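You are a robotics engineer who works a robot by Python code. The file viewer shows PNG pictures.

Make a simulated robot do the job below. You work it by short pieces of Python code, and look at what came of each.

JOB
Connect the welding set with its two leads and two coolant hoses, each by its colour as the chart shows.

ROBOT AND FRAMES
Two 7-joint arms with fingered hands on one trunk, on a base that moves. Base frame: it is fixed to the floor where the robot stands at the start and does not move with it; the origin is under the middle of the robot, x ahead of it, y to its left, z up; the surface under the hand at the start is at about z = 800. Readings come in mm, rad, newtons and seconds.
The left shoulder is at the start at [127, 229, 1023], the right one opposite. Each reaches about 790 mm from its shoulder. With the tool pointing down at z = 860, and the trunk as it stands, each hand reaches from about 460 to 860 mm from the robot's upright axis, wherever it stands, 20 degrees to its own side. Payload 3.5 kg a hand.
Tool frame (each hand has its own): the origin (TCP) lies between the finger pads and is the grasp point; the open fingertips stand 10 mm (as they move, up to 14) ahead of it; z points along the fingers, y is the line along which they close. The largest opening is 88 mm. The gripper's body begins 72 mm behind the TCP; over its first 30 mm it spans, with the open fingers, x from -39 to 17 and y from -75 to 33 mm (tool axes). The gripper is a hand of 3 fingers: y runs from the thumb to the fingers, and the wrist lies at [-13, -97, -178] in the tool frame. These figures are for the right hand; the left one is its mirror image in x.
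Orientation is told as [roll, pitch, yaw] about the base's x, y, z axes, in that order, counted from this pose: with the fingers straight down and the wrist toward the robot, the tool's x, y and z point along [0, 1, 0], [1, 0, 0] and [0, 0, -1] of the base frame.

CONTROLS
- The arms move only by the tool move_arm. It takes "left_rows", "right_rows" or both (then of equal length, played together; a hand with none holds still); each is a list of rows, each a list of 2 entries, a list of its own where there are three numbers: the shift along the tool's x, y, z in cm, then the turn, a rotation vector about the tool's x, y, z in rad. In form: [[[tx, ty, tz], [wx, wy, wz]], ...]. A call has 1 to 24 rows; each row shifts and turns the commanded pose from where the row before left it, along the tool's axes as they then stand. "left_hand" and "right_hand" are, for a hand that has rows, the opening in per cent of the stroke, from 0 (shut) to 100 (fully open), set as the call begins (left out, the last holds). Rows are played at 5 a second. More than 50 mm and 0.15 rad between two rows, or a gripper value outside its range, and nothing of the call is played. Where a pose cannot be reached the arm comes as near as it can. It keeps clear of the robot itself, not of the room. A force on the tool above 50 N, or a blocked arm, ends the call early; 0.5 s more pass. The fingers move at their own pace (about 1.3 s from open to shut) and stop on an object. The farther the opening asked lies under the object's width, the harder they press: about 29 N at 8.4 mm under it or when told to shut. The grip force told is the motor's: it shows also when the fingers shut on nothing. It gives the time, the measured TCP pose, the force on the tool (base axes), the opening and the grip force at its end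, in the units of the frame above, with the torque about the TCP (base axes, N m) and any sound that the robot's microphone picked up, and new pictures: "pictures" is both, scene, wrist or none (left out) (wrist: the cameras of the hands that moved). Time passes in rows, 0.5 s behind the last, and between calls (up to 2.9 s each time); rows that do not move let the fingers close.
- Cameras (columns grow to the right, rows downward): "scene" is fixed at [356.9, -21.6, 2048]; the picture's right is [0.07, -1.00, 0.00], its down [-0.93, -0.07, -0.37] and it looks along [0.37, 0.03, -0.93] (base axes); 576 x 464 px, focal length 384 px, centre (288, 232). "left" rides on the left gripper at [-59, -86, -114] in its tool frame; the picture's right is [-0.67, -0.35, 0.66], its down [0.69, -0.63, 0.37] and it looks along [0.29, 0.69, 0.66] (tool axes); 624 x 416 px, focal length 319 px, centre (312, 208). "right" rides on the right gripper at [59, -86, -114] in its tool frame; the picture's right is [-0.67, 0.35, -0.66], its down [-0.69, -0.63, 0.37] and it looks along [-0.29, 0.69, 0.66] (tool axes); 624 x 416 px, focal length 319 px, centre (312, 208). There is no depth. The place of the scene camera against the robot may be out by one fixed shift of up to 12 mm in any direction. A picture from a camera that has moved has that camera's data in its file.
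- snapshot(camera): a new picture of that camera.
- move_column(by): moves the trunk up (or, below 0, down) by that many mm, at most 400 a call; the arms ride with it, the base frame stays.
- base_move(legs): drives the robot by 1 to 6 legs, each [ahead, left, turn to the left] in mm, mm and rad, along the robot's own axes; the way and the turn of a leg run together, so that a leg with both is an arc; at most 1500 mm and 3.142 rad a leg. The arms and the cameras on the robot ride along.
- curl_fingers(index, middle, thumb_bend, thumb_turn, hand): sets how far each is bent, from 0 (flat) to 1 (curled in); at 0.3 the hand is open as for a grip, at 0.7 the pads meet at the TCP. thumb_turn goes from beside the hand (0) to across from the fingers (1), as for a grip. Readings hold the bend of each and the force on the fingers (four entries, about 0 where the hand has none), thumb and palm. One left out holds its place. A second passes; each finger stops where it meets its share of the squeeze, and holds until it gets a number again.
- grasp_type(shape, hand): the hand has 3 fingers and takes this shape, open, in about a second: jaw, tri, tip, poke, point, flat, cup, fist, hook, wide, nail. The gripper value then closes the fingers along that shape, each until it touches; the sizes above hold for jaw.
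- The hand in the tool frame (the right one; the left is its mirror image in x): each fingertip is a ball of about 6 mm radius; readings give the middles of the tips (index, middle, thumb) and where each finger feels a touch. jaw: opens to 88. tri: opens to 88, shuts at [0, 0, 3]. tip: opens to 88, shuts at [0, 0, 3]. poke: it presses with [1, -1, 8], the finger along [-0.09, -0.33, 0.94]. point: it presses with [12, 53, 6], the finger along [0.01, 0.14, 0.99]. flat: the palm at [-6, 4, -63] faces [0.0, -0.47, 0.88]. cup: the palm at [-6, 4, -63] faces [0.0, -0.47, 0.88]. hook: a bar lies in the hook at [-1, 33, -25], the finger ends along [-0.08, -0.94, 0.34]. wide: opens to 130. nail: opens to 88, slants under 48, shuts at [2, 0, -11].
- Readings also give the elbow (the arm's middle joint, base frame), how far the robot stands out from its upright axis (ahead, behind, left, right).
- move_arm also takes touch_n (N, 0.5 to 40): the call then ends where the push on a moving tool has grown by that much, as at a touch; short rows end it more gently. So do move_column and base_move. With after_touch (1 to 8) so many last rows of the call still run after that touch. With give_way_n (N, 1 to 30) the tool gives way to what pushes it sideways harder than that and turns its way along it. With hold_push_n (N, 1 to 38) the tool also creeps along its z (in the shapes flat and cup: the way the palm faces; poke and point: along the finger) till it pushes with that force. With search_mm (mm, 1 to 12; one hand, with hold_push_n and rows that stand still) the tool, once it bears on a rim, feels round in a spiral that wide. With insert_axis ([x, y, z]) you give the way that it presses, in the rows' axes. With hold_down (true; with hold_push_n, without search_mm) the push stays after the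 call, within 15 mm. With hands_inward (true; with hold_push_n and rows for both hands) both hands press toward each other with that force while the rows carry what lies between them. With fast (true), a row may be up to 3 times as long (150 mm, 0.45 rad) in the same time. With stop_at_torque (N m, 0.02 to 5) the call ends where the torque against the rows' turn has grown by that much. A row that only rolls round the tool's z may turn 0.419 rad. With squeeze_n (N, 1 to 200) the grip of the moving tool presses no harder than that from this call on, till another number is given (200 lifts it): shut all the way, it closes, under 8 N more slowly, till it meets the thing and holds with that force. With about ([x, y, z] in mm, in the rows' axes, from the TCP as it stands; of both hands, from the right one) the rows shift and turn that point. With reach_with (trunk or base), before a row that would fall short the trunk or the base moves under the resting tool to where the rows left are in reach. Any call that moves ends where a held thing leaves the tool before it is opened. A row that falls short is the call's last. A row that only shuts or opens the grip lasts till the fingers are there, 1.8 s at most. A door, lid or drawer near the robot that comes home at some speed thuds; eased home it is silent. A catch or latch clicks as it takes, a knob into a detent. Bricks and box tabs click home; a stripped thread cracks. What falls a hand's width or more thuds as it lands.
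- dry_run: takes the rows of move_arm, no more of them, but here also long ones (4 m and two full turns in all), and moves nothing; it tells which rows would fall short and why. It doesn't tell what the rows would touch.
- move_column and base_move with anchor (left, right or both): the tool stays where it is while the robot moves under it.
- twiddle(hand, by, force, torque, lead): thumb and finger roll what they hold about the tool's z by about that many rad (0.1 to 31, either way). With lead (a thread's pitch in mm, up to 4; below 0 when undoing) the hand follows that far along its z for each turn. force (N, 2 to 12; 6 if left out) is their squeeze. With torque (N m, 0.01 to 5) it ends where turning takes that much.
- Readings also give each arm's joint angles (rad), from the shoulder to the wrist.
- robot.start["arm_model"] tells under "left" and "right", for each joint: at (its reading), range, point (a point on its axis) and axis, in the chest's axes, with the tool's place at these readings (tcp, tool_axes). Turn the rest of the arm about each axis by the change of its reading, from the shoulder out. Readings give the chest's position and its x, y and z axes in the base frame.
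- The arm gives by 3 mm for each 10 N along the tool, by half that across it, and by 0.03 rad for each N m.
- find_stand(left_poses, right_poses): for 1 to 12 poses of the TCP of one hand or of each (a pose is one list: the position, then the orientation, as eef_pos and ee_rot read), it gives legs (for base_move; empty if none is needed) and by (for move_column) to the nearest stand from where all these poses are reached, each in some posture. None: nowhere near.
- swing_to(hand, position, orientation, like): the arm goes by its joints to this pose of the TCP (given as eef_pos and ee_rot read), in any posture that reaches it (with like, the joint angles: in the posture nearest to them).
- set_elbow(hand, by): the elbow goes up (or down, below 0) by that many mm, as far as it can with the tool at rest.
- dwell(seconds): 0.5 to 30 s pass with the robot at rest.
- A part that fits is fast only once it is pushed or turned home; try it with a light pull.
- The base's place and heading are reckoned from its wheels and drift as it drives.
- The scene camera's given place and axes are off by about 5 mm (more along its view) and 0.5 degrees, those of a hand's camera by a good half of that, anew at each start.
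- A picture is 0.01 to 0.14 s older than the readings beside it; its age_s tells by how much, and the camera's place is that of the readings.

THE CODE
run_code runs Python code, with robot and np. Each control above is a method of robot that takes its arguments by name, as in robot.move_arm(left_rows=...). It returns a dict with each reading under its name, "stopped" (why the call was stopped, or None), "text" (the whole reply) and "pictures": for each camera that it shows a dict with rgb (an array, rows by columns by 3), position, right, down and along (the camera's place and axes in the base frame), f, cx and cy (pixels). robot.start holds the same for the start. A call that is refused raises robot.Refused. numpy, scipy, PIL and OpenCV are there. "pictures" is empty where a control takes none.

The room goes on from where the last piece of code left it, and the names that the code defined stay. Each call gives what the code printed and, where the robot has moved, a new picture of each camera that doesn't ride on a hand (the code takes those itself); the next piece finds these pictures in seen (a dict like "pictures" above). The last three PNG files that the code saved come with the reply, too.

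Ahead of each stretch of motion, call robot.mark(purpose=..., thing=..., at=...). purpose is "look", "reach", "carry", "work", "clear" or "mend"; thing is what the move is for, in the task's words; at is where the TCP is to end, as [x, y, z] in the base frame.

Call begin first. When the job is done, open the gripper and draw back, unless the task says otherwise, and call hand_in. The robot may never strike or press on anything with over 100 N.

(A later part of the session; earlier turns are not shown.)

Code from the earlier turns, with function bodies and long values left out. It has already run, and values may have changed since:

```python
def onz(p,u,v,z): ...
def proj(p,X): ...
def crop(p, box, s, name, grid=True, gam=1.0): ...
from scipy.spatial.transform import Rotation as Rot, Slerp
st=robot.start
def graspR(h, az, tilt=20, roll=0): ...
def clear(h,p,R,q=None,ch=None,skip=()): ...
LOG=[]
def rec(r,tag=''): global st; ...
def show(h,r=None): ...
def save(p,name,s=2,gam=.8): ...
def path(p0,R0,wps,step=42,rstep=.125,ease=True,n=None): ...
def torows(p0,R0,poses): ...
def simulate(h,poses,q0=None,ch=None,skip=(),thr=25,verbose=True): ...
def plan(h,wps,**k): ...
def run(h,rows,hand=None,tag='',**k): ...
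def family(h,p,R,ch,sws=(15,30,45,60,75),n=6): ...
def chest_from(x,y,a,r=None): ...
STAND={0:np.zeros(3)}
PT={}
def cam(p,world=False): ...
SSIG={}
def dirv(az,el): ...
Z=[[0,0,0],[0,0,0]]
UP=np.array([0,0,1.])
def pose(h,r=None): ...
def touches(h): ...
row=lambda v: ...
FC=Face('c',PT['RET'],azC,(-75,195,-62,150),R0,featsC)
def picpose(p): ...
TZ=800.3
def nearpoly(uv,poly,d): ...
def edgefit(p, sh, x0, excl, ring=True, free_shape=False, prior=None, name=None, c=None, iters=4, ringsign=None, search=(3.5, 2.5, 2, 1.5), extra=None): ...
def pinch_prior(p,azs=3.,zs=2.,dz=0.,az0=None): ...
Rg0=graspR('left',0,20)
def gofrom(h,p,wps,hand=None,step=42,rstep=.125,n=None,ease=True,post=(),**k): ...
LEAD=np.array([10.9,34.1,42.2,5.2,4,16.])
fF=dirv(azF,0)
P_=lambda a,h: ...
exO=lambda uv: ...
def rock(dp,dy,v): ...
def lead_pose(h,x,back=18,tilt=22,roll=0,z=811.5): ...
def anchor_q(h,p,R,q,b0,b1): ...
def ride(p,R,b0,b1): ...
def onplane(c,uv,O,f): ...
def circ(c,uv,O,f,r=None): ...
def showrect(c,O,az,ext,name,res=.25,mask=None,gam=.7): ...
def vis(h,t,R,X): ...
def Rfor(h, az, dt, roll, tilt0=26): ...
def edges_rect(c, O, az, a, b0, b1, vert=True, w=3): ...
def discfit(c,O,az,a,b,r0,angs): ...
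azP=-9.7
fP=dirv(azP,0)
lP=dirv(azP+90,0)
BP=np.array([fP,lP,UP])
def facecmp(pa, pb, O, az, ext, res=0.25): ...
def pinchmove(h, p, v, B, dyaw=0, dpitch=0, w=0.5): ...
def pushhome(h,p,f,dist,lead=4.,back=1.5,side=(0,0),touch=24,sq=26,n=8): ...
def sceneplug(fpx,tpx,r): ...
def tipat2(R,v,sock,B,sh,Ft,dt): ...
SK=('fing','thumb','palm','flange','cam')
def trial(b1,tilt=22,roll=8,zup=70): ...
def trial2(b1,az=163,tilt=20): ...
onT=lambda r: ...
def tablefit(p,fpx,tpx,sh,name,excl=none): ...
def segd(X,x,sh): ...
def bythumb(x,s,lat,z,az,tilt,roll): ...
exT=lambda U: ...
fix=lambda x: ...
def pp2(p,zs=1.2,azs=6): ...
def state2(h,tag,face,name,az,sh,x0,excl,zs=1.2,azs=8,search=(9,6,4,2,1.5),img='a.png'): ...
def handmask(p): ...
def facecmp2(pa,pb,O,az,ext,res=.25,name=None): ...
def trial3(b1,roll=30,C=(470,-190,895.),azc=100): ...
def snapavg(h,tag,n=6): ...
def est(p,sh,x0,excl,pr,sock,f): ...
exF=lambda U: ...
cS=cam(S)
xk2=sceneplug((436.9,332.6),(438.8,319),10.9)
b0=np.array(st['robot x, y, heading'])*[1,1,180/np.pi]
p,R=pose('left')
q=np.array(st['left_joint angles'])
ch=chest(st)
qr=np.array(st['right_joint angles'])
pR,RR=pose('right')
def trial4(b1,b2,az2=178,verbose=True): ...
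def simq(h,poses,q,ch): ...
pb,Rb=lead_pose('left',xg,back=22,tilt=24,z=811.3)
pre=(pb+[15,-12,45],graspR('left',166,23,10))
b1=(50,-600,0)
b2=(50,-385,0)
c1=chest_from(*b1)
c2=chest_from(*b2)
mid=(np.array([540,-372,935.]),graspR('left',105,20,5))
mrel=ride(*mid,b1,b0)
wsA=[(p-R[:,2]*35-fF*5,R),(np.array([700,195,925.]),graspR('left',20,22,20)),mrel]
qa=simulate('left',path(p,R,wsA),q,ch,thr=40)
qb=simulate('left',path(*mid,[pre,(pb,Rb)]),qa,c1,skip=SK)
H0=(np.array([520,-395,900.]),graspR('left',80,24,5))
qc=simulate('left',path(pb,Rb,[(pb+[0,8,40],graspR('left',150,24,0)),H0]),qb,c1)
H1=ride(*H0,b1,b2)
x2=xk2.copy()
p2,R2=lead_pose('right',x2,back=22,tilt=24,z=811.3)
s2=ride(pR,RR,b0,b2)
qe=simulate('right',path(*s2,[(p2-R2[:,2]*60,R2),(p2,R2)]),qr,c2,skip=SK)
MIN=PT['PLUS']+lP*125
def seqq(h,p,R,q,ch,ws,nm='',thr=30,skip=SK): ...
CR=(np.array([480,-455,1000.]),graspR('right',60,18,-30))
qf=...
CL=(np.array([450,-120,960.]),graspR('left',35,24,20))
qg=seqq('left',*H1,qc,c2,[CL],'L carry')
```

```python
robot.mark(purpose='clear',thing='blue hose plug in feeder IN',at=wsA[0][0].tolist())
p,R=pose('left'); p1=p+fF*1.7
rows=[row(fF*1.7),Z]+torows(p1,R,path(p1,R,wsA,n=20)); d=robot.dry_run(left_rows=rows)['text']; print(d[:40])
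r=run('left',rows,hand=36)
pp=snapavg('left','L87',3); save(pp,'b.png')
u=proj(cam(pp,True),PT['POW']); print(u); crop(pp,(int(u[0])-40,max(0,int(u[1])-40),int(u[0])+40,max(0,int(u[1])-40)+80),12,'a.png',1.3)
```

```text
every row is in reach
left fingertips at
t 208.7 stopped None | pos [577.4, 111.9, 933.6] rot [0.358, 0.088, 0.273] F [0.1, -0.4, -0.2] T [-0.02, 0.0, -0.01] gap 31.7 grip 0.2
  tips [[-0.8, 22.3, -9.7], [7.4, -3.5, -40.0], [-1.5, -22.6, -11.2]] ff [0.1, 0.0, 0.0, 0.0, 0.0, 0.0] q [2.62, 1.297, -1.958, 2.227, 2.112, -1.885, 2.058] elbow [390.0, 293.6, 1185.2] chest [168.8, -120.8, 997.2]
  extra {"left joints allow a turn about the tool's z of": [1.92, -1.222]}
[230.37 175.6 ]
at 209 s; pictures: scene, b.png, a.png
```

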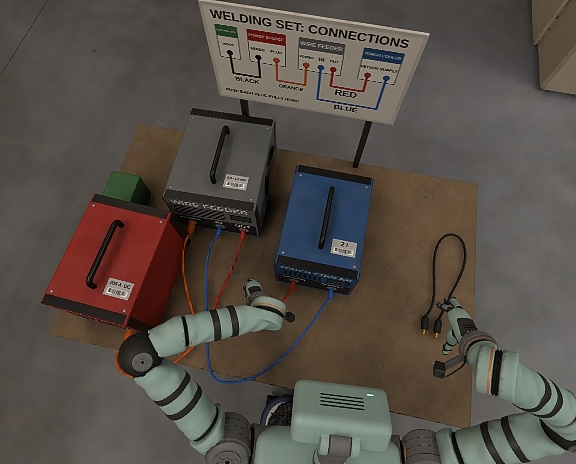

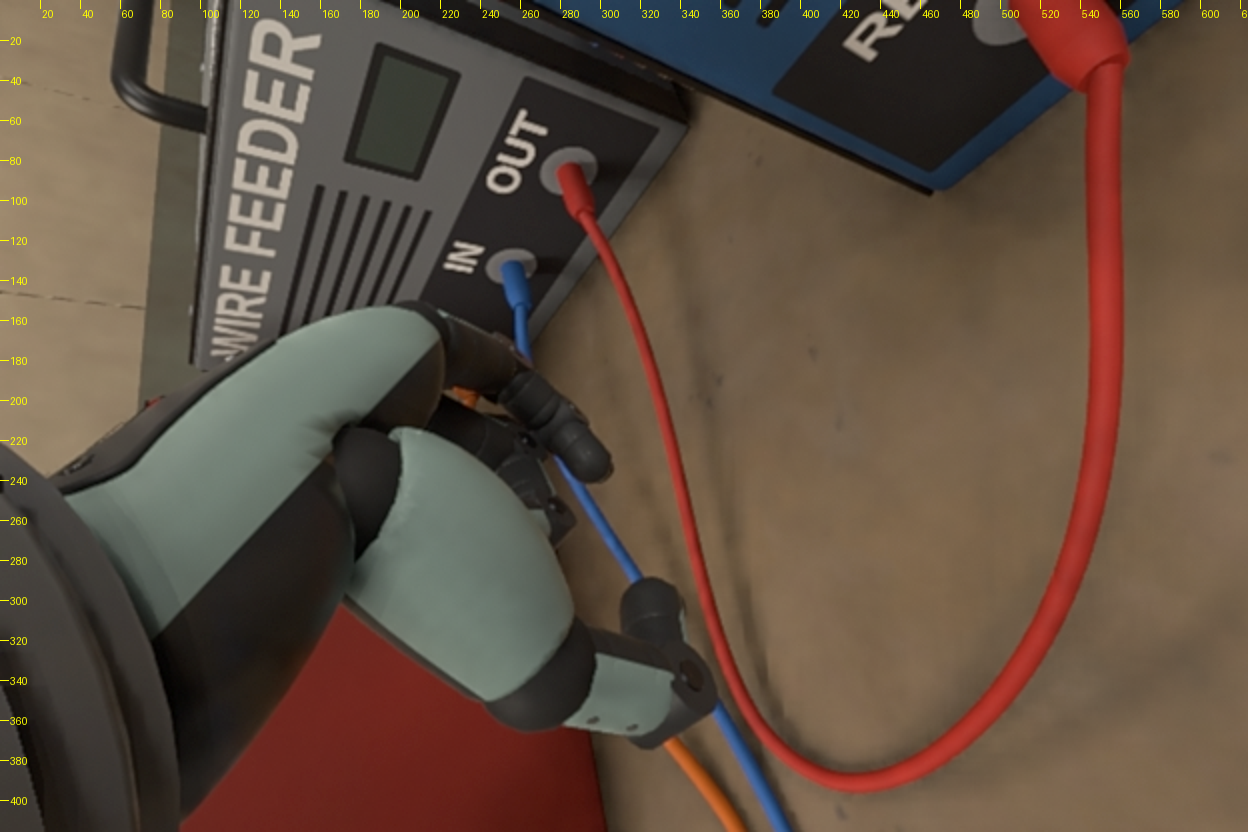

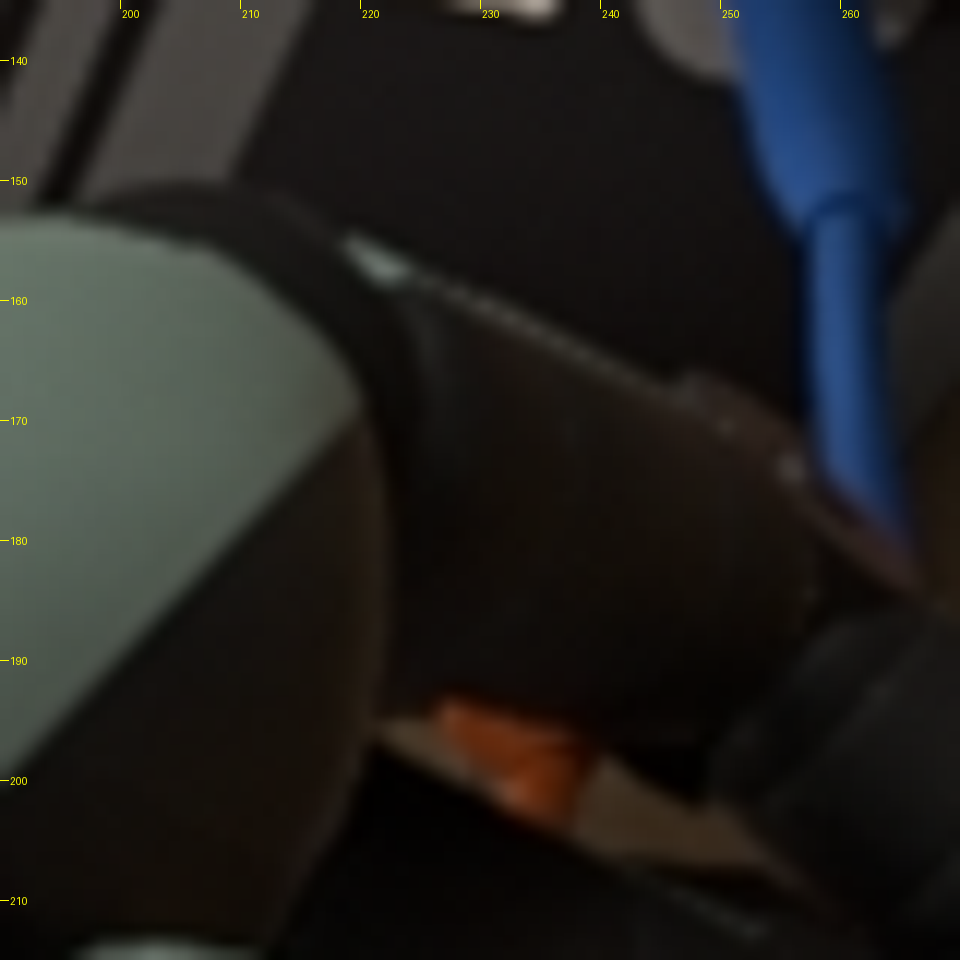

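```python
robot.mark(purpose='reach',thing='first plug of the black lead',at=pb.tolist())
r=rec(robot.base_move(legs=[[-48,-476,-0.014]])); show('left'); print(st['robot x, y, heading']); CUR=7; STAND[7]=STAND[6].copy(); SSIG[7]=[6,6,9]
pq=snapavg('left','L88',3); save(pq,'b.png'); print(FC.add(pq,sr=20))
```

```text
t 211.9 stopped None | pos [532.9, -360.3, 935.5] rot [0.355, 0.089, 0.259] F [0.5, 0.2, -0.4] T [0.01, 0.0, 0.02] gap 31.7 grip 0.1
  tips [[-0.8, 22.3, -9.7], [7.4, -3.5, -40.0], [-1.5, -22.6, -11.2]] ff [0.0, 0.1, 0.0, 0.0, 0.0, 0.0] q [2.62, 1.297, -1.958, 2.227, 2.114, -1.885, 2.058] elbow [346.3, -175.7, 1189.1] chest [121.6, -588.0, 998.8]
[44.7, -585.5, -0.002]
0
at 212 s; pictures: scene, b.png
```

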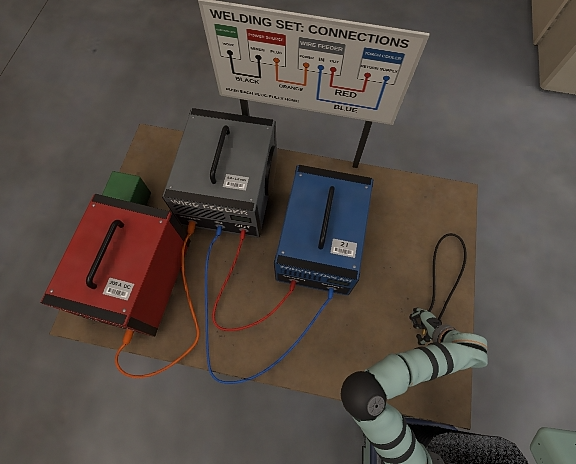

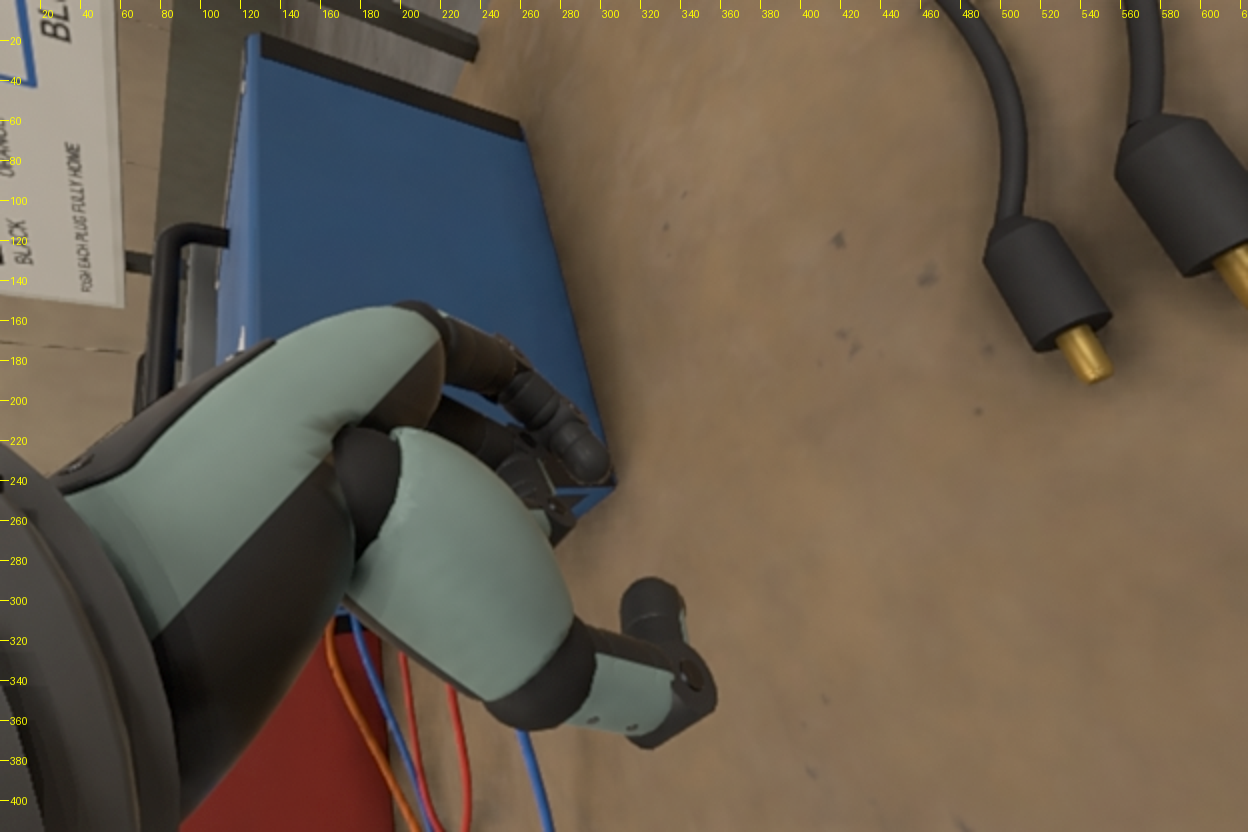

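```python
BLK=(10.9,34.1,42.2,5.2,4,16)
xk1=tablefit(pq,(536.5,166),(509,113),BLK,'a.png'); c=cam(pq)
F2=onz(c,612,128,811.1); T2=onz(c,575,62,811.1); xk2=np.r_[F2,np.degrees(np.arctan2(*(F2-T2)[[1,0]]))%360,0]; print(xk2, onz(c,536.5,166,811.1),onz(c,549,188,811.1))
TH=np.array([-1.5,-22.6,-11.2]); IX=np.array([-.8,22.3,-9.7]); KN=np.array([-2,-42.,-17.5])
N0=bythumb(xk1,30,19,858,166,23,13); N1=bythumb(xk1,19,18.5,821,166,23,13); N2=bythumb(xk1,18,2,812.5,165,24,2)
for t,R in path(*N0,[N1,N2],n=12,ease=False):
    print(t.round(),'thumb-K1',round(segd(t+R@TH,xk1,BLK)-6.3,1),'thumb-K2',round(segd(t+R@TH,xk2,BLK)-6.3,1),'knuckle-K2',round(segd(t+R@KN,xk2,BLK)-8,1),'index z',(t+R@IX)[2].round(1),'thumb z',(t+R@TH)[2].round(1))
```

```text
L88 x [ 554.78 -433.07  810.75  172.31    1.77] sd [0.83 0.22 0.63 0.71 2.54] cost 2.2 n 40 tip [ 538.93 -430.93  811.24]
[ 548.55 -469.78  811.1   165.72    0.  ] [ 554.88 -433.55  811.1 ] [ 540.19 -431.    811.1 ]
[ 579. -435.  835.] thumb-K1 27.0 thumb-K2 26.8 knuckle-K2 29.7 index z 838.5 thumb z 849.7
[ 576. -435.  827.] thumb-K1 19.7 thumb-K2 19.5 knuckle-K2 21.4 index z 830.2 thumb z 841.4
[ 574. -435.  819.] thumb-K1 12.9 thumb-K2 12.8 knuckle-K2 13.1 index z 821.9 thumb z 833.1
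[ 571. -434.  810.] thumb-K1 6.9 thumb-K2 7.4 knuckle-K2 4.8 index z 813.6 thumb z 824.8
[ 570. -431.  805.] thumb-K1 1.6 thumb-K2 6.9 knuckle-K2 -0.7 index z 808.3 thumb z 819.0
[ 570. -429.  804.] thumb-K1 -1.2 thumb-K2 8.6 knuckle-K2 -2.0 index z 807.9 thumb z 817.4
[ 571. -426.  803.] thumb-K1 -3.5 thumb-K2 10.3 knuckle-K2 -2.5 index z 807.9 thumb z 816.3
[ 571. -424.  803.] thumb-K1 -5.8 thumb-K2 12.1 knuckle-K2 -2.6 index z 808.1 thumb z 815.3
[ 571. -421.  802.] thumb-K1 -7.9 thumb-K2 14.0 knuckle-K2 -2.3 index z 808.4 thumb z 814.5
[ 572. -419.  802.] thumb-K1 -10.1 thumb-K2 16.0 knuckle-K2 -1.6 index z 808.8 thumb z 813.8
[ 572. -417.  802.] thumb-K1 -12.2 thumb-K2 18.0 knuckle-K2 -0.6 index z 809.3 thumb z 813.1
[ 572. -414.  802.] thumb-K1 -14.1 thumb-K2 20.0 knuckle-K2 0.6 index z 809.8 thumb z 812.5
at 212 s; pictures: a.png
```

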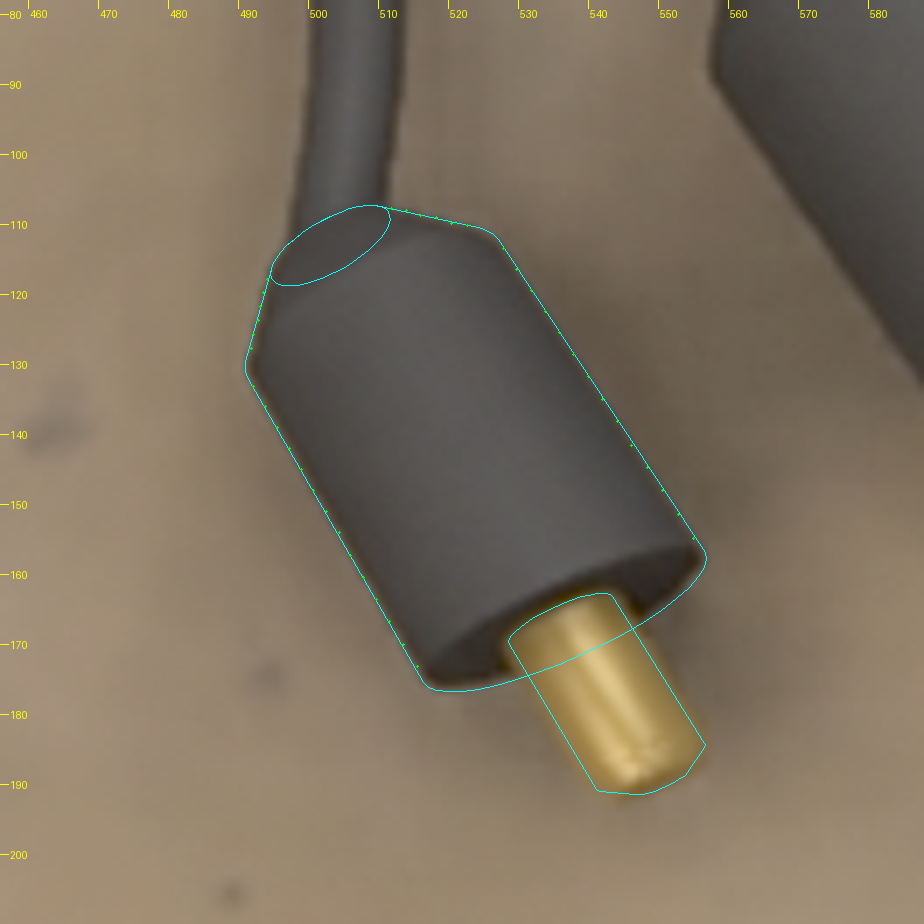

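```python
N1=bythumb(xk1,19,17.5,821.5,166,23,14); N1b=bythumb(xk1,19,6,818.5,166,23,13); N2=bythumb(xk1,18,-4,812.5,165,24,2)
print([round(segd(t+R@KN,xk2,BLK)-8,1) for t,R in path(*N0,[N1,N1b,N2],n=16,ease=False)])
N1h=bythumb(xk1,22,18,831,166,23,14)
poses,rows=plan('left',[N0,N1h]); simulate('left',poses+[N1,N2]); d=robot.dry_run(left_rows=rows)['text']; print(d[:40])
r=run('left',rows)
pp=snapavg('left','L89',3); save(pp,'b.png')
onT2=lambda x:np.array([(x[2]-TZ-10.8)/.7,x[4]/1.5])
x=edgefit(pp,BLK,xk1,exT,c=cam(pp),prior=onT2,search=(6,4,2,1.5),name='a.png')
x2=edgefit(pp,BLK,xk2,lambda U:U[:,0]<362,c=cam(pp),prior=onT2,search=(8,5,3,1.5),name='c.png')
```

```text
[np.float64(31.4), np.float64(24.7), np.float64(17.9), np.float64(11.1), np.float64(4.2), np.float64(1.9), np.float64(4.4), np.float64(5.7), np.float64(6.7), np.float64(7.3), np.float64(7.6), np.float64(7.7), np.float64(7.6), np.float64(7.2), np.float64(6.8), np.float64(6.2)]
sim n 13 err 0.0 dq 0.1 q [ 2.41  0.61 -2.32  1.56  2.64 -1.84  2.75] elbow [ 450. -348. 1148.] {}
every row is in reach
left fingertips at
t 214.4 stopped None | pos [574.7, -432.7, 814.9] rot [0.403, 0.243, 1.33] F [-0.4, 0.0, 0.1] T [0.02, -0.03, 0.03] gap 31.7 grip 0.1
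  tips [[-0.8, 22.3, -9.7], [7.4, -3.5, -40.0], [-1.5, -22.6, -11.2]] ff [0.0, 0.0, 0.0, 0.0, 0.0, 0.0] q [2.428, 0.709, -2.246, 1.566, 2.698, -1.772, 2.642] elbow [441.0, -320.4, 1156.1] chest [122.2, -588.1, 999.2]
  extra {"left joints allow a turn about the tool's z of": [2.967, -0.175]}
L89 x [ 554.72 -431.93  809.11  171.8    -0.08] sd [0.44 0.52 0.51 0.61 0.66] cost 6.9 n 48 tip [ 538.89 -429.65  809.08]
L89 x [ 547.86 -470.68  809.07  169.95   -6.16] sd [0.41 0.16 0.43 0.28 0.43] cost 6.5 n 50 tip [ 532.2  -467.9   807.35]
at 214 s; pictures: scene, b.png, a.png, c.png
```

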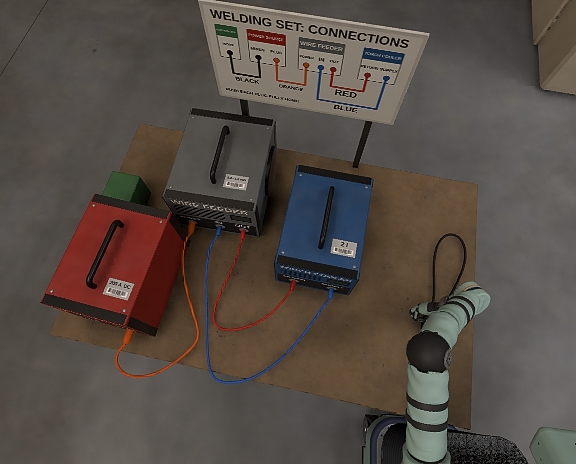

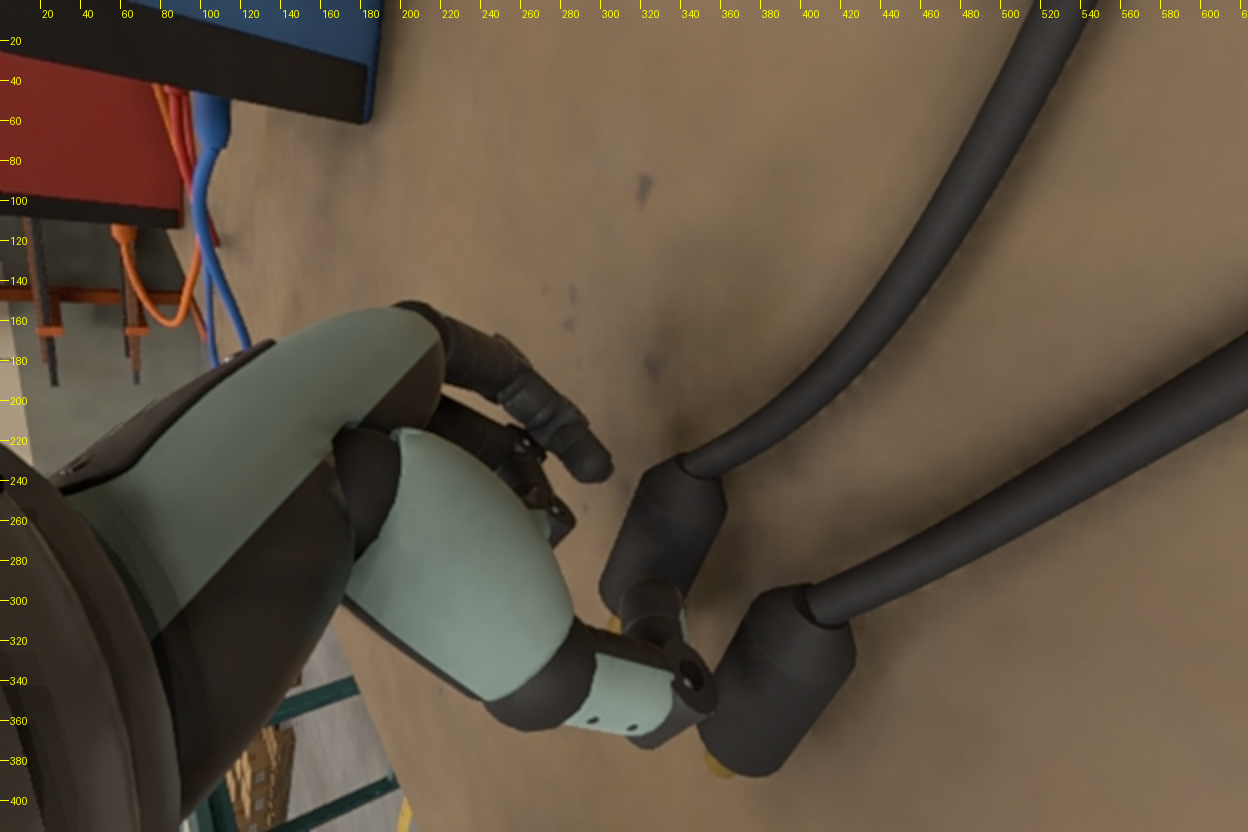

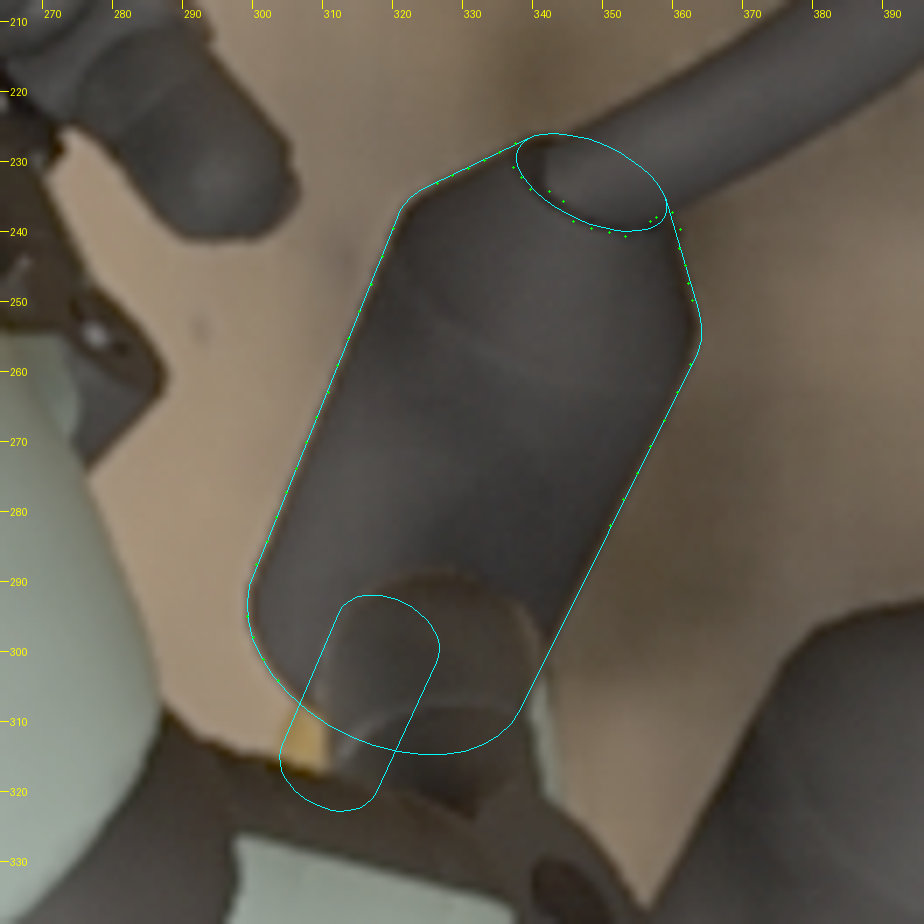

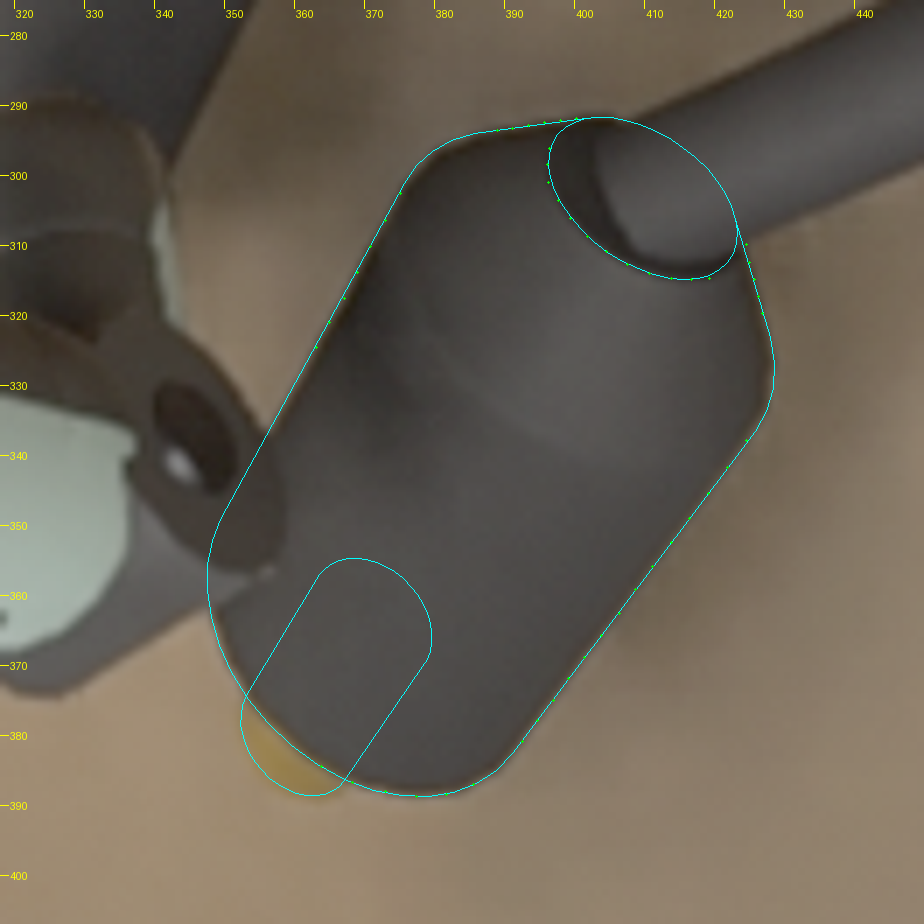

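```python
xk1[:2]=(xk1[:2]+x[:2])/2; xk1[3]=172; xk1[4]=0; xk2=x2.copy(); xk2[2]=811
N1=bythumb(xk1,20,17.5,821,166,23,14); N1b=bythumb(xk1,20,6,818,166,23,13); N2=bythumb(xk1,19,-3,812,165,24,1.5)
r=gofrom('left',pp,[N1,N1b,N2],n=8,touch_n=7)
pp=snapavg('left','L90',3); save(pp,'b.png')
x0=xk1.copy(); x0[1]+=21; x0[3]-=6
x=edgefit(pp,BLK,x0,exT,c=cam(pp),prior=onT2,search=(12,8,4,2,1.5),name='a.png')
t_,R_=picpose(pp); B=np.array([dirv(x[3],0),dirv(x[3]+90,0),UP]); tr=(pp['tips']@R_.T+t_-x[:3])@B.T; print(tr)
```

```text
t 216.1 stopped stopped in row 4 (left hand): the force on the tool changed by as much as was asked; the commanded pose now lies on the row's line, as far along as the tool got | pos [571.6, -421.0, 807.2] rot [0.397, 0.228, 1.325] F [-0.2, -0.5, -0.2] T [0.0, 0.04, 0.01] gap 31.5 grip 0.1
  tips [[-0.8, 22.3, -9.7], [7.4, -3.5, -40.0], [-1.5, -22.6, -11.2]] ff [0.0, 0.0, 0.1, 0.1, 0.1, 0.0] q [2.407, 0.735, -2.241, 1.6, 2.644, -1.759, 2.663] elbow [448.4, -313.3, 1151.3] chest [122.0, -587.9, 999.6]
  extra {"left joints allow a turn about the tool's z of": [2.967, -0.175], 'stopped in row 4 (left hand)': "the force on the tool changed by as much as was asked; the commanded pose now lies on the row's line, as far along as the tool got"}
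  touch(plug frame) [None, None, None] tips [[-4.1, -22.3, 8.8], [-6.7, 3.5, 40.1], [-5.2, 22.6, 10.0]]
L90 x [ 557.97 -422.95  812.33  175.52   -8.1 ] sd [1.01 1.15 0.82 0.98 1.12] cost 13.2 n 20 tip [ 542.18 -421.71  810.08]
[[-22.21 -25.01  -3.13]
 [-23.31  -6.53  33.04]
 [-16.3   18.08   8.16]]
at 216 s; pictures: scene, b.png, a.png
```

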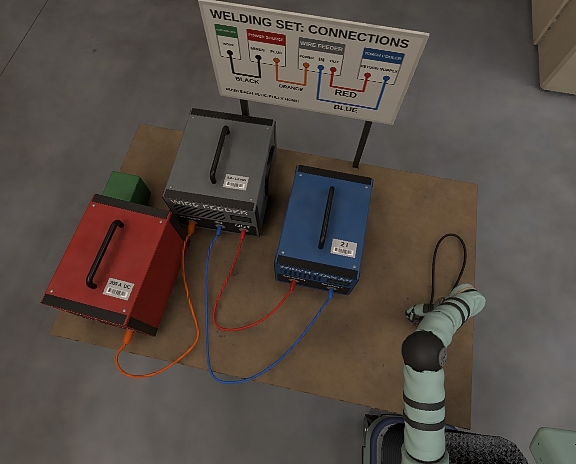

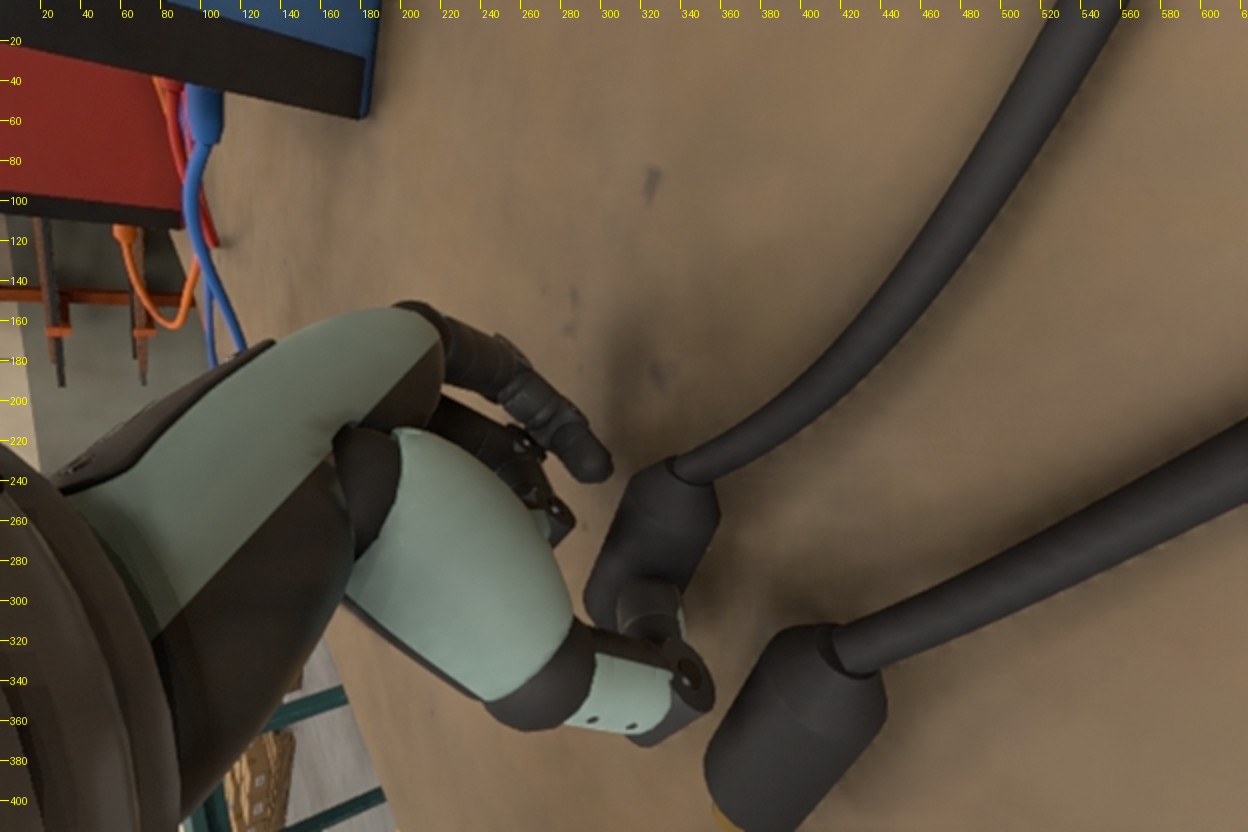

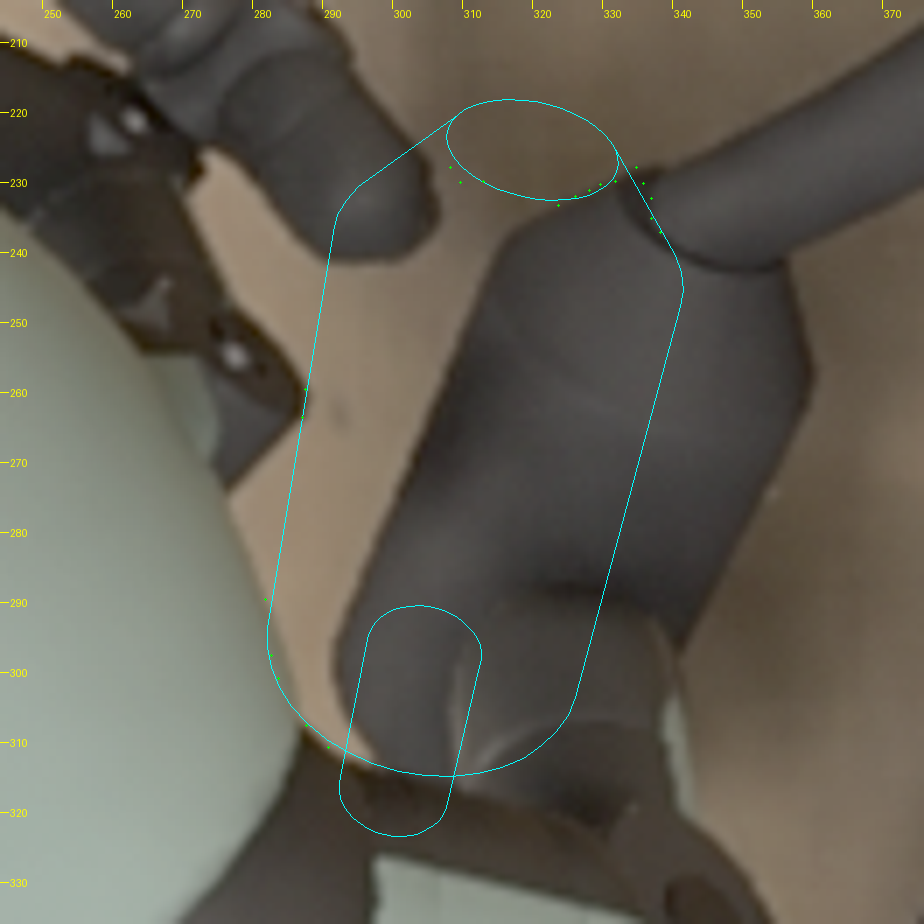

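```python
x0=xk1.copy(); x0[1]+=4
x=edgefit(pp,BLK,x0,exT,c=cam(pp),prior=onT2,search=(8,5,3,1.5),name='a.png')
x2=edgefit(pp,BLK,np.r_[xk2[:2],809.5,xk2[3:]],lambda U:U[:,1]>410,c=cam(pp),prior=lambda x:np.array([(x[2]-TZ-10.8)/1.5]),search=(8,5,3,1.5),name='c.png')
B=np.array([dirv(x[3],0),dirv(x[3]+90,0),UP]); tr=(pp['tips']@R_.T+t_-x[:3])@B.T; print(tr,(pp['tips']@R_.T+t_)[:,2]); print(B@(t_+R_@KN-x[:3]),B@(x2[:3]-x[:3]),segd(t_+R_@KN,x2,BLK)-8)
print(robot.start.keys() if False else LOG[-1][1]['text'][-500:])
```

```text
L90 x [ 555.71 -426.34  809.07  170.84   -0.77] sd [0.4  0.49 0.45 0.52 0.54] cost 4.4 n 49 tip [ 539.91 -423.79  808.86]
L90 x [ 548.5  -471.77  809.18  170.26   -6.79] sd [0.31 0.13 0.26 0.22 0.36] cost 2.7 n 56 tip [ 532.84 -469.08  807.28]
[[-21.79 -30.44   0.13]
 [-24.39 -12.12  36.3 ]
 [-19.41  12.98  11.42]] [809.2  845.37 820.49]
[-20.83  30.77  21.31] [-0.11 46.    0.11] 5.291494289055512
1042.6, 1194.1]
left joints allow a turn about the tool's z of: [2.967, -0.175]
trunk travel left (down, up): [-92.0, 362.0]
robot x, y, heading: [44.7, -585.3, -0.002]
stands out: [630.0, 256.0, 343.0, 524.0]
chest position: [122.0, -587.9, 999.6]
chest axes: [[0.9399, 0.0009, -0.3413], [-0.0007, 1.0, 0.0007], [0.3413, -0.0004, 0.9399]]
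stopped in row 4 (left hand): the force on the tool changed by as much as was asked; the commanded pose now lies on the row's line, as far along as the tool got
at 216 s; pictures: a.png, c.png
```

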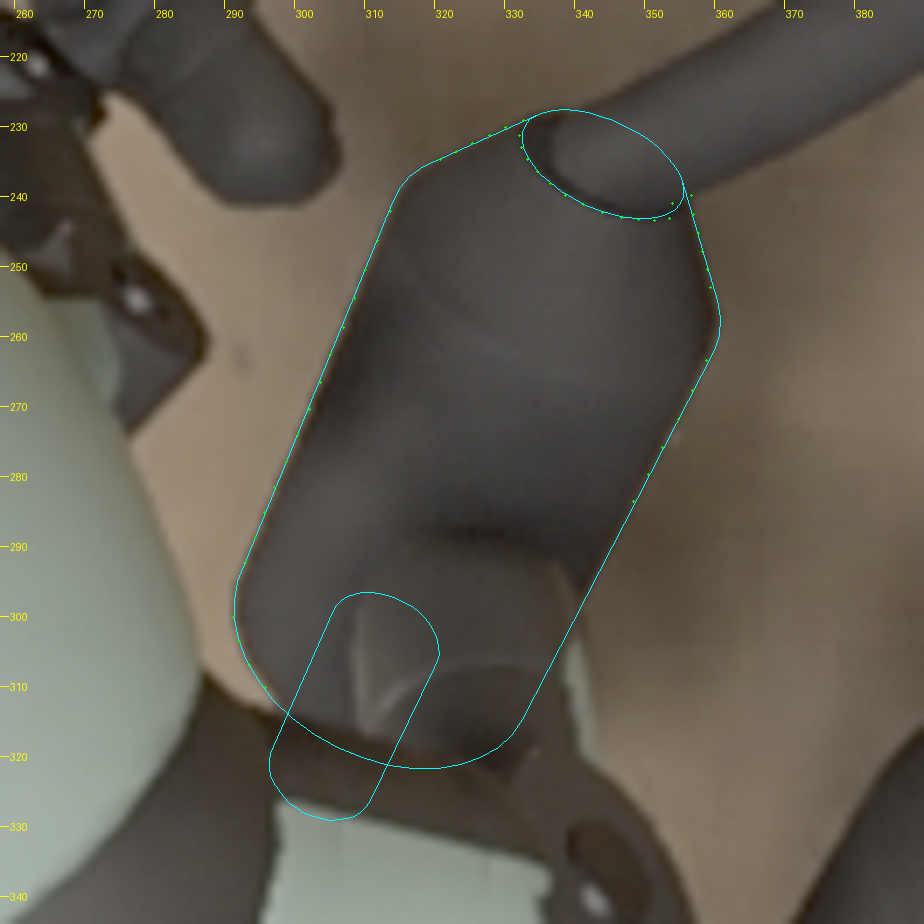

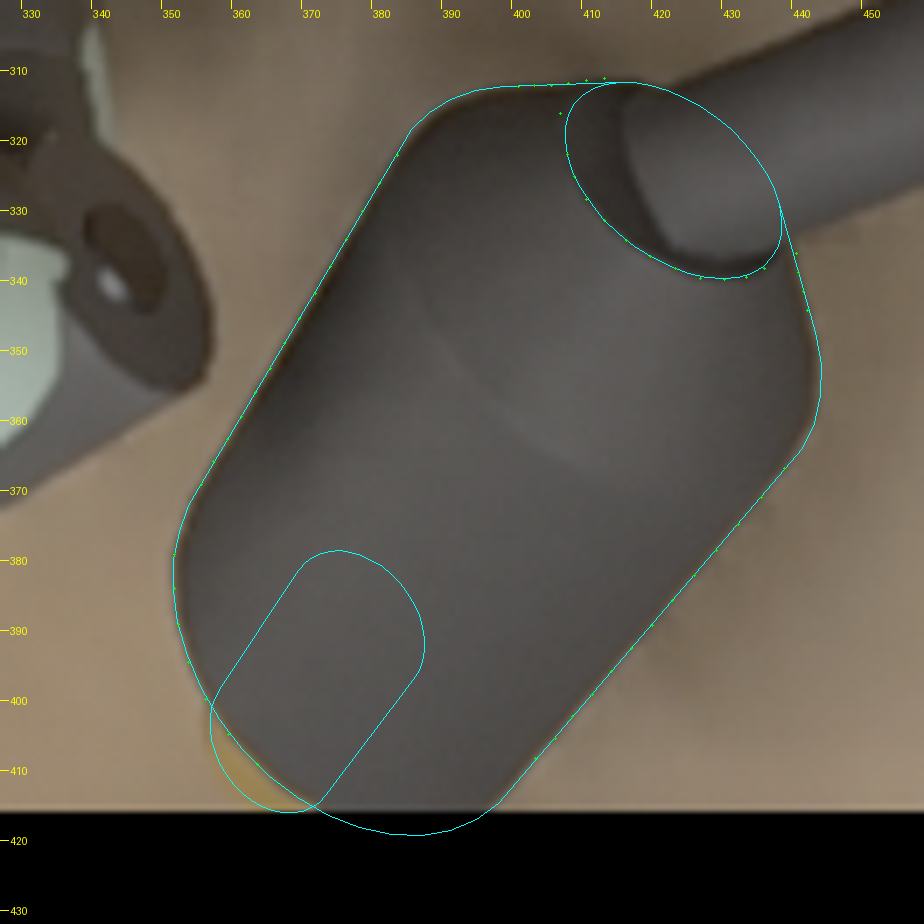

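```python
xk1=x.copy(); xk1[4]=0; za=x[2]
M1=bythumb(xk1,19.5,16.3,za+9,166,23,12); M2=bythumb(xk1,19.5,16,za+6,166,23,10); M3=bythumb(xk1,19.5,6,za+5.5,166,23.5,9); M4=bythumb(xk1,19.5,1.5,za+1.8,165,24,1.5)
for t,R in [M1,M2,M3,M4]: print(round(segd(t+R@KN,x2,BLK)-8,1),(t+R@IX)[2].round(1))
rows=torows(t_,R_,[M1,M2]+path(*M2,[M3],n=3,ease=False)+path(*M3,[M4],n=2,ease=False))
r=run('left',rows,touch_n=7); touches('left')
pp=snapavg('left','L91',3); save(pp,'b.png')
t_,R_=picpose(pp); x0=xk1.copy(); lat=(t_+R_@TH-xk1[:3])@dirv(xk1[3]+90,0); x0[:3]+=dirv(xk1[3]+90,0)*min(0,lat-17)
x=edgefit(pp,BLK,x0,exT,c=cam(pp),prior=lambda x:np.array([(x[2]-za)/1.,x[4]/2]),search=(8,5,3,1.5),name='a.png')
B=np.array([dirv(x[3],0),dirv(x[3]+90,0),UP]); tr=(pp['tips']@R_.T+t_-x[:3])@B.T; print(tr)
```

```text
0.9 807.7
-1.8 806.2
5.7 806.5
6.9 808.6
t 218.6 stopped None | pos [575.0, -405.9, 801.2] rot [0.424, 0.03, 1.31] F [0.1, -0.5, 1.1] T [-0.03, 0.01, -0.01] gap 31.1 grip 0.0
  tips [[-0.8, 22.3, -9.7], [7.4, -3.5, -40.0], [-1.0, -22.8, -10.9]] ff [0.0, 0.0, 0.0, 0.0, 0.6, 0.0] q [2.426, 0.616, -2.327, 1.574, 2.642, -1.838, 2.749] elbow [450.8, -344.0, 1152.4] chest [122.1, -588.2, 999.6]
  extra {'left_touch': [None, None, [-1.3, -17.2, -11.1]], "left joints allow a turn about the tool's z of": [2.967, -0.175]}
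  touch(plug frame) [None, None, [-5.0, 17.2, 10.0]] tips [[-4.1, -22.3, 8.8], [-6.7, 3.5, 40.1], [-4.7, 22.8, 9.9]]
L91 x [ 560.08 -406.51  808.98  164.24   -2.  ] sd [0.44 0.62 0.36 0.56 0.48] cost 5.7 n 48 tip [ 544.69 -402.16  808.42]
[[-18.86 -27.53   1.73]
 [-24.15  -2.76  33.5 ]
 [-20.07  17.5    4.13]]
at 219 s; pictures: scene, b.png, a.png
```

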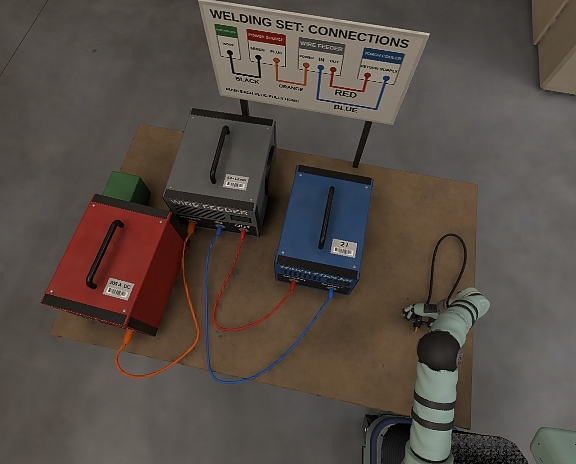

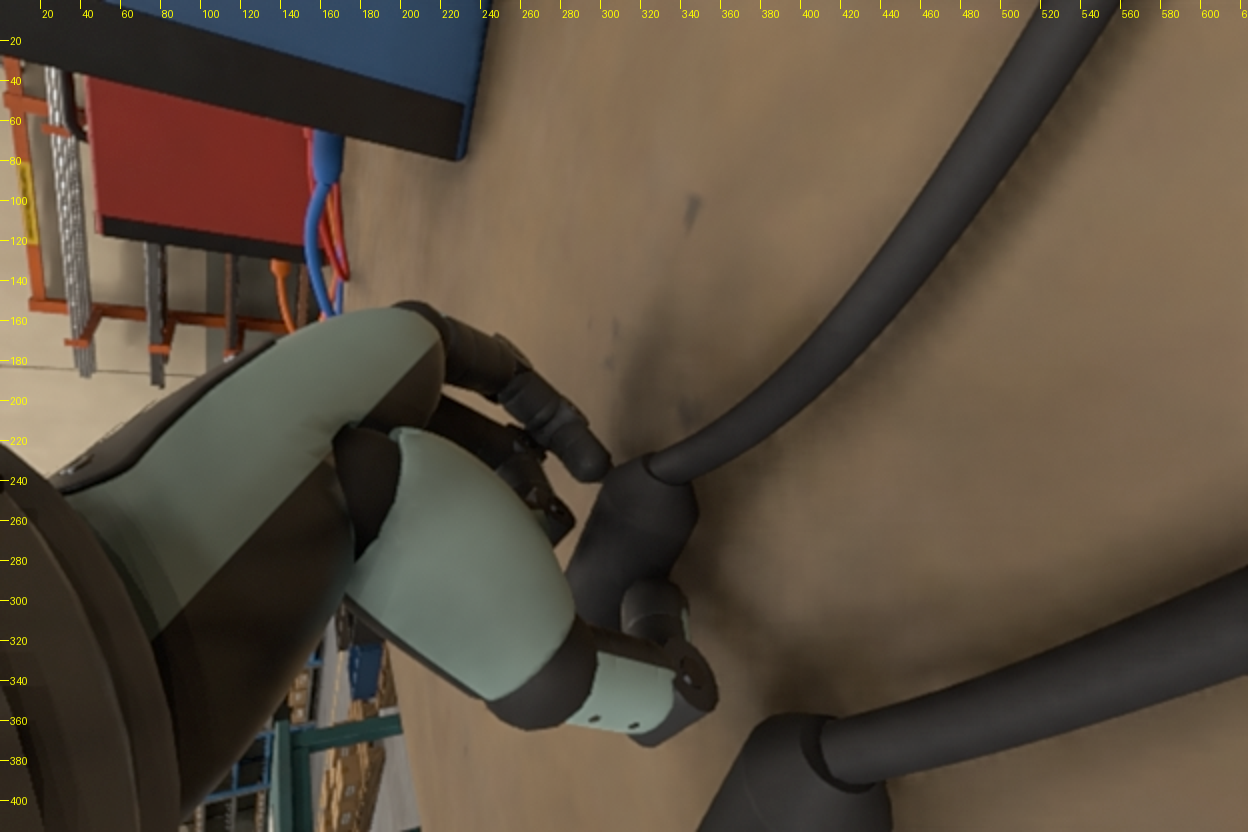

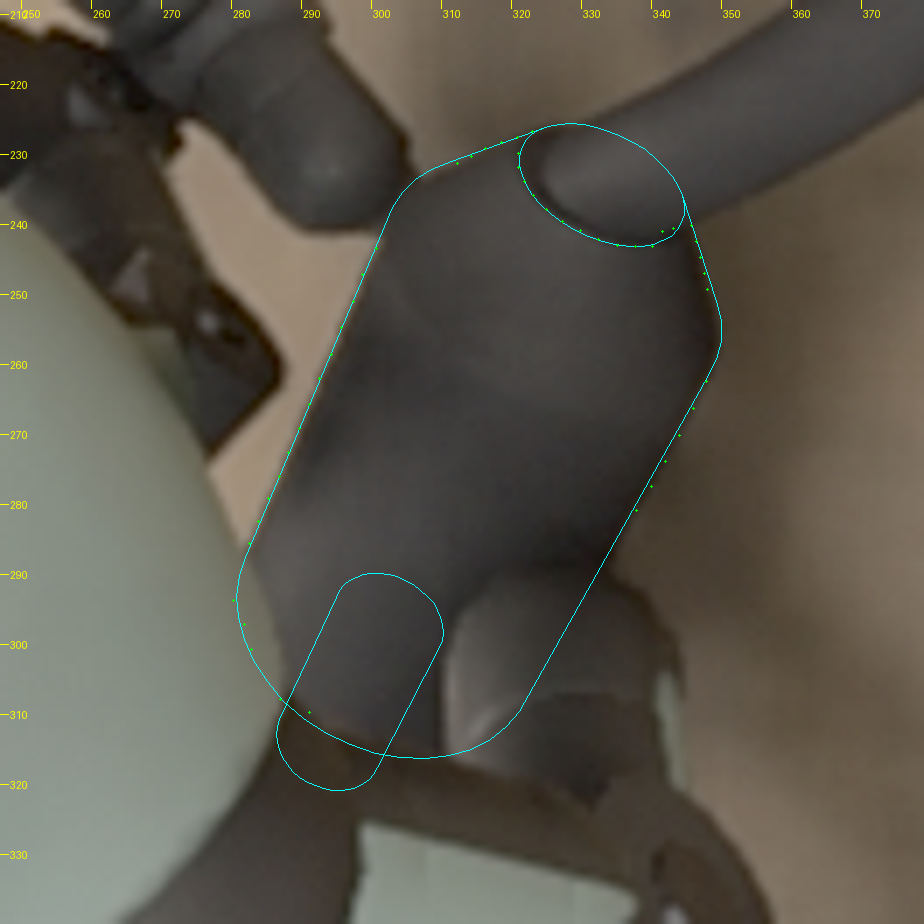

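```python
p2,R2=pinchmove('left',pp,[-1.5,2.5,-1.6],B); R2=Rot.from_rotvec(np.radians(-B[0]*1.5)).as_matrix()@R2
r=run('left',torows(t_,R_,[(p2,R2)])+[Z]*7,hand=0,squeeze_n=20); touches('left')
pp=snapavg('left','L92',4)
exK=lambda U:exO(U)|nearpoly(U,[(270,215),(305,215),(305,232),(296,246),(288,262),(272,262)],1)
xh=edgefit(pp,BLK,np.array([15,3,7.5,0,-6.]),exO,prior=pinch_prior(pp,azs=6,zs=3),search=(7,5,3,2,1.5),name='a.png')
```

```text
t 221.1 stopped None | pos [576.2, -409.5, 800.9] rot [0.419, -0.003, 1.308] F [0.6, 0.2, 0.2] T [0.06, 0.0, 0.04] gap 12.5 grip 19.4
  tips [[-2.8, 10.8, -10.6], [6.9, -3.4, -47.6], [-1.0, -17.3, -10.5]] ff [20.0, 0.1, 0.0, 0.1, 20.5, 0.1] q [2.428, 0.583, -2.339, 1.56, 2.653, -1.848, 2.772] elbow [450.2, -356.3, 1151.2] chest [122.2, -588.2, 999.6]
  extra {'left_mean force': [0.12, 0.02, 0.05], 'left_touch': [[-3.0, 8.1, -9.7], None, [-1.5, -13.0, -11.6]], 'right_mean force': [-0.1, -0.03, 0.05], "left joints allow a turn about the tool's z of": [3.142, -0.175]}
  touch(plug frame) [[-6.1, -8.1, 8.1], None, [-5.4, 13.0, 10.4]] tips [[-6.3, -10.8, 9.0], [-9.8, 3.4, 47.1], [-4.5, 17.3, 9.5]]
L92 x [15.09  2.36  8.   -1.67 -6.79] sd [0.48 0.79 0.59 0.95 0.74] cost 3.2 n 36 tip [30.97  1.9   6.1 ]
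at 221 s; pictures: scene, a.png
```

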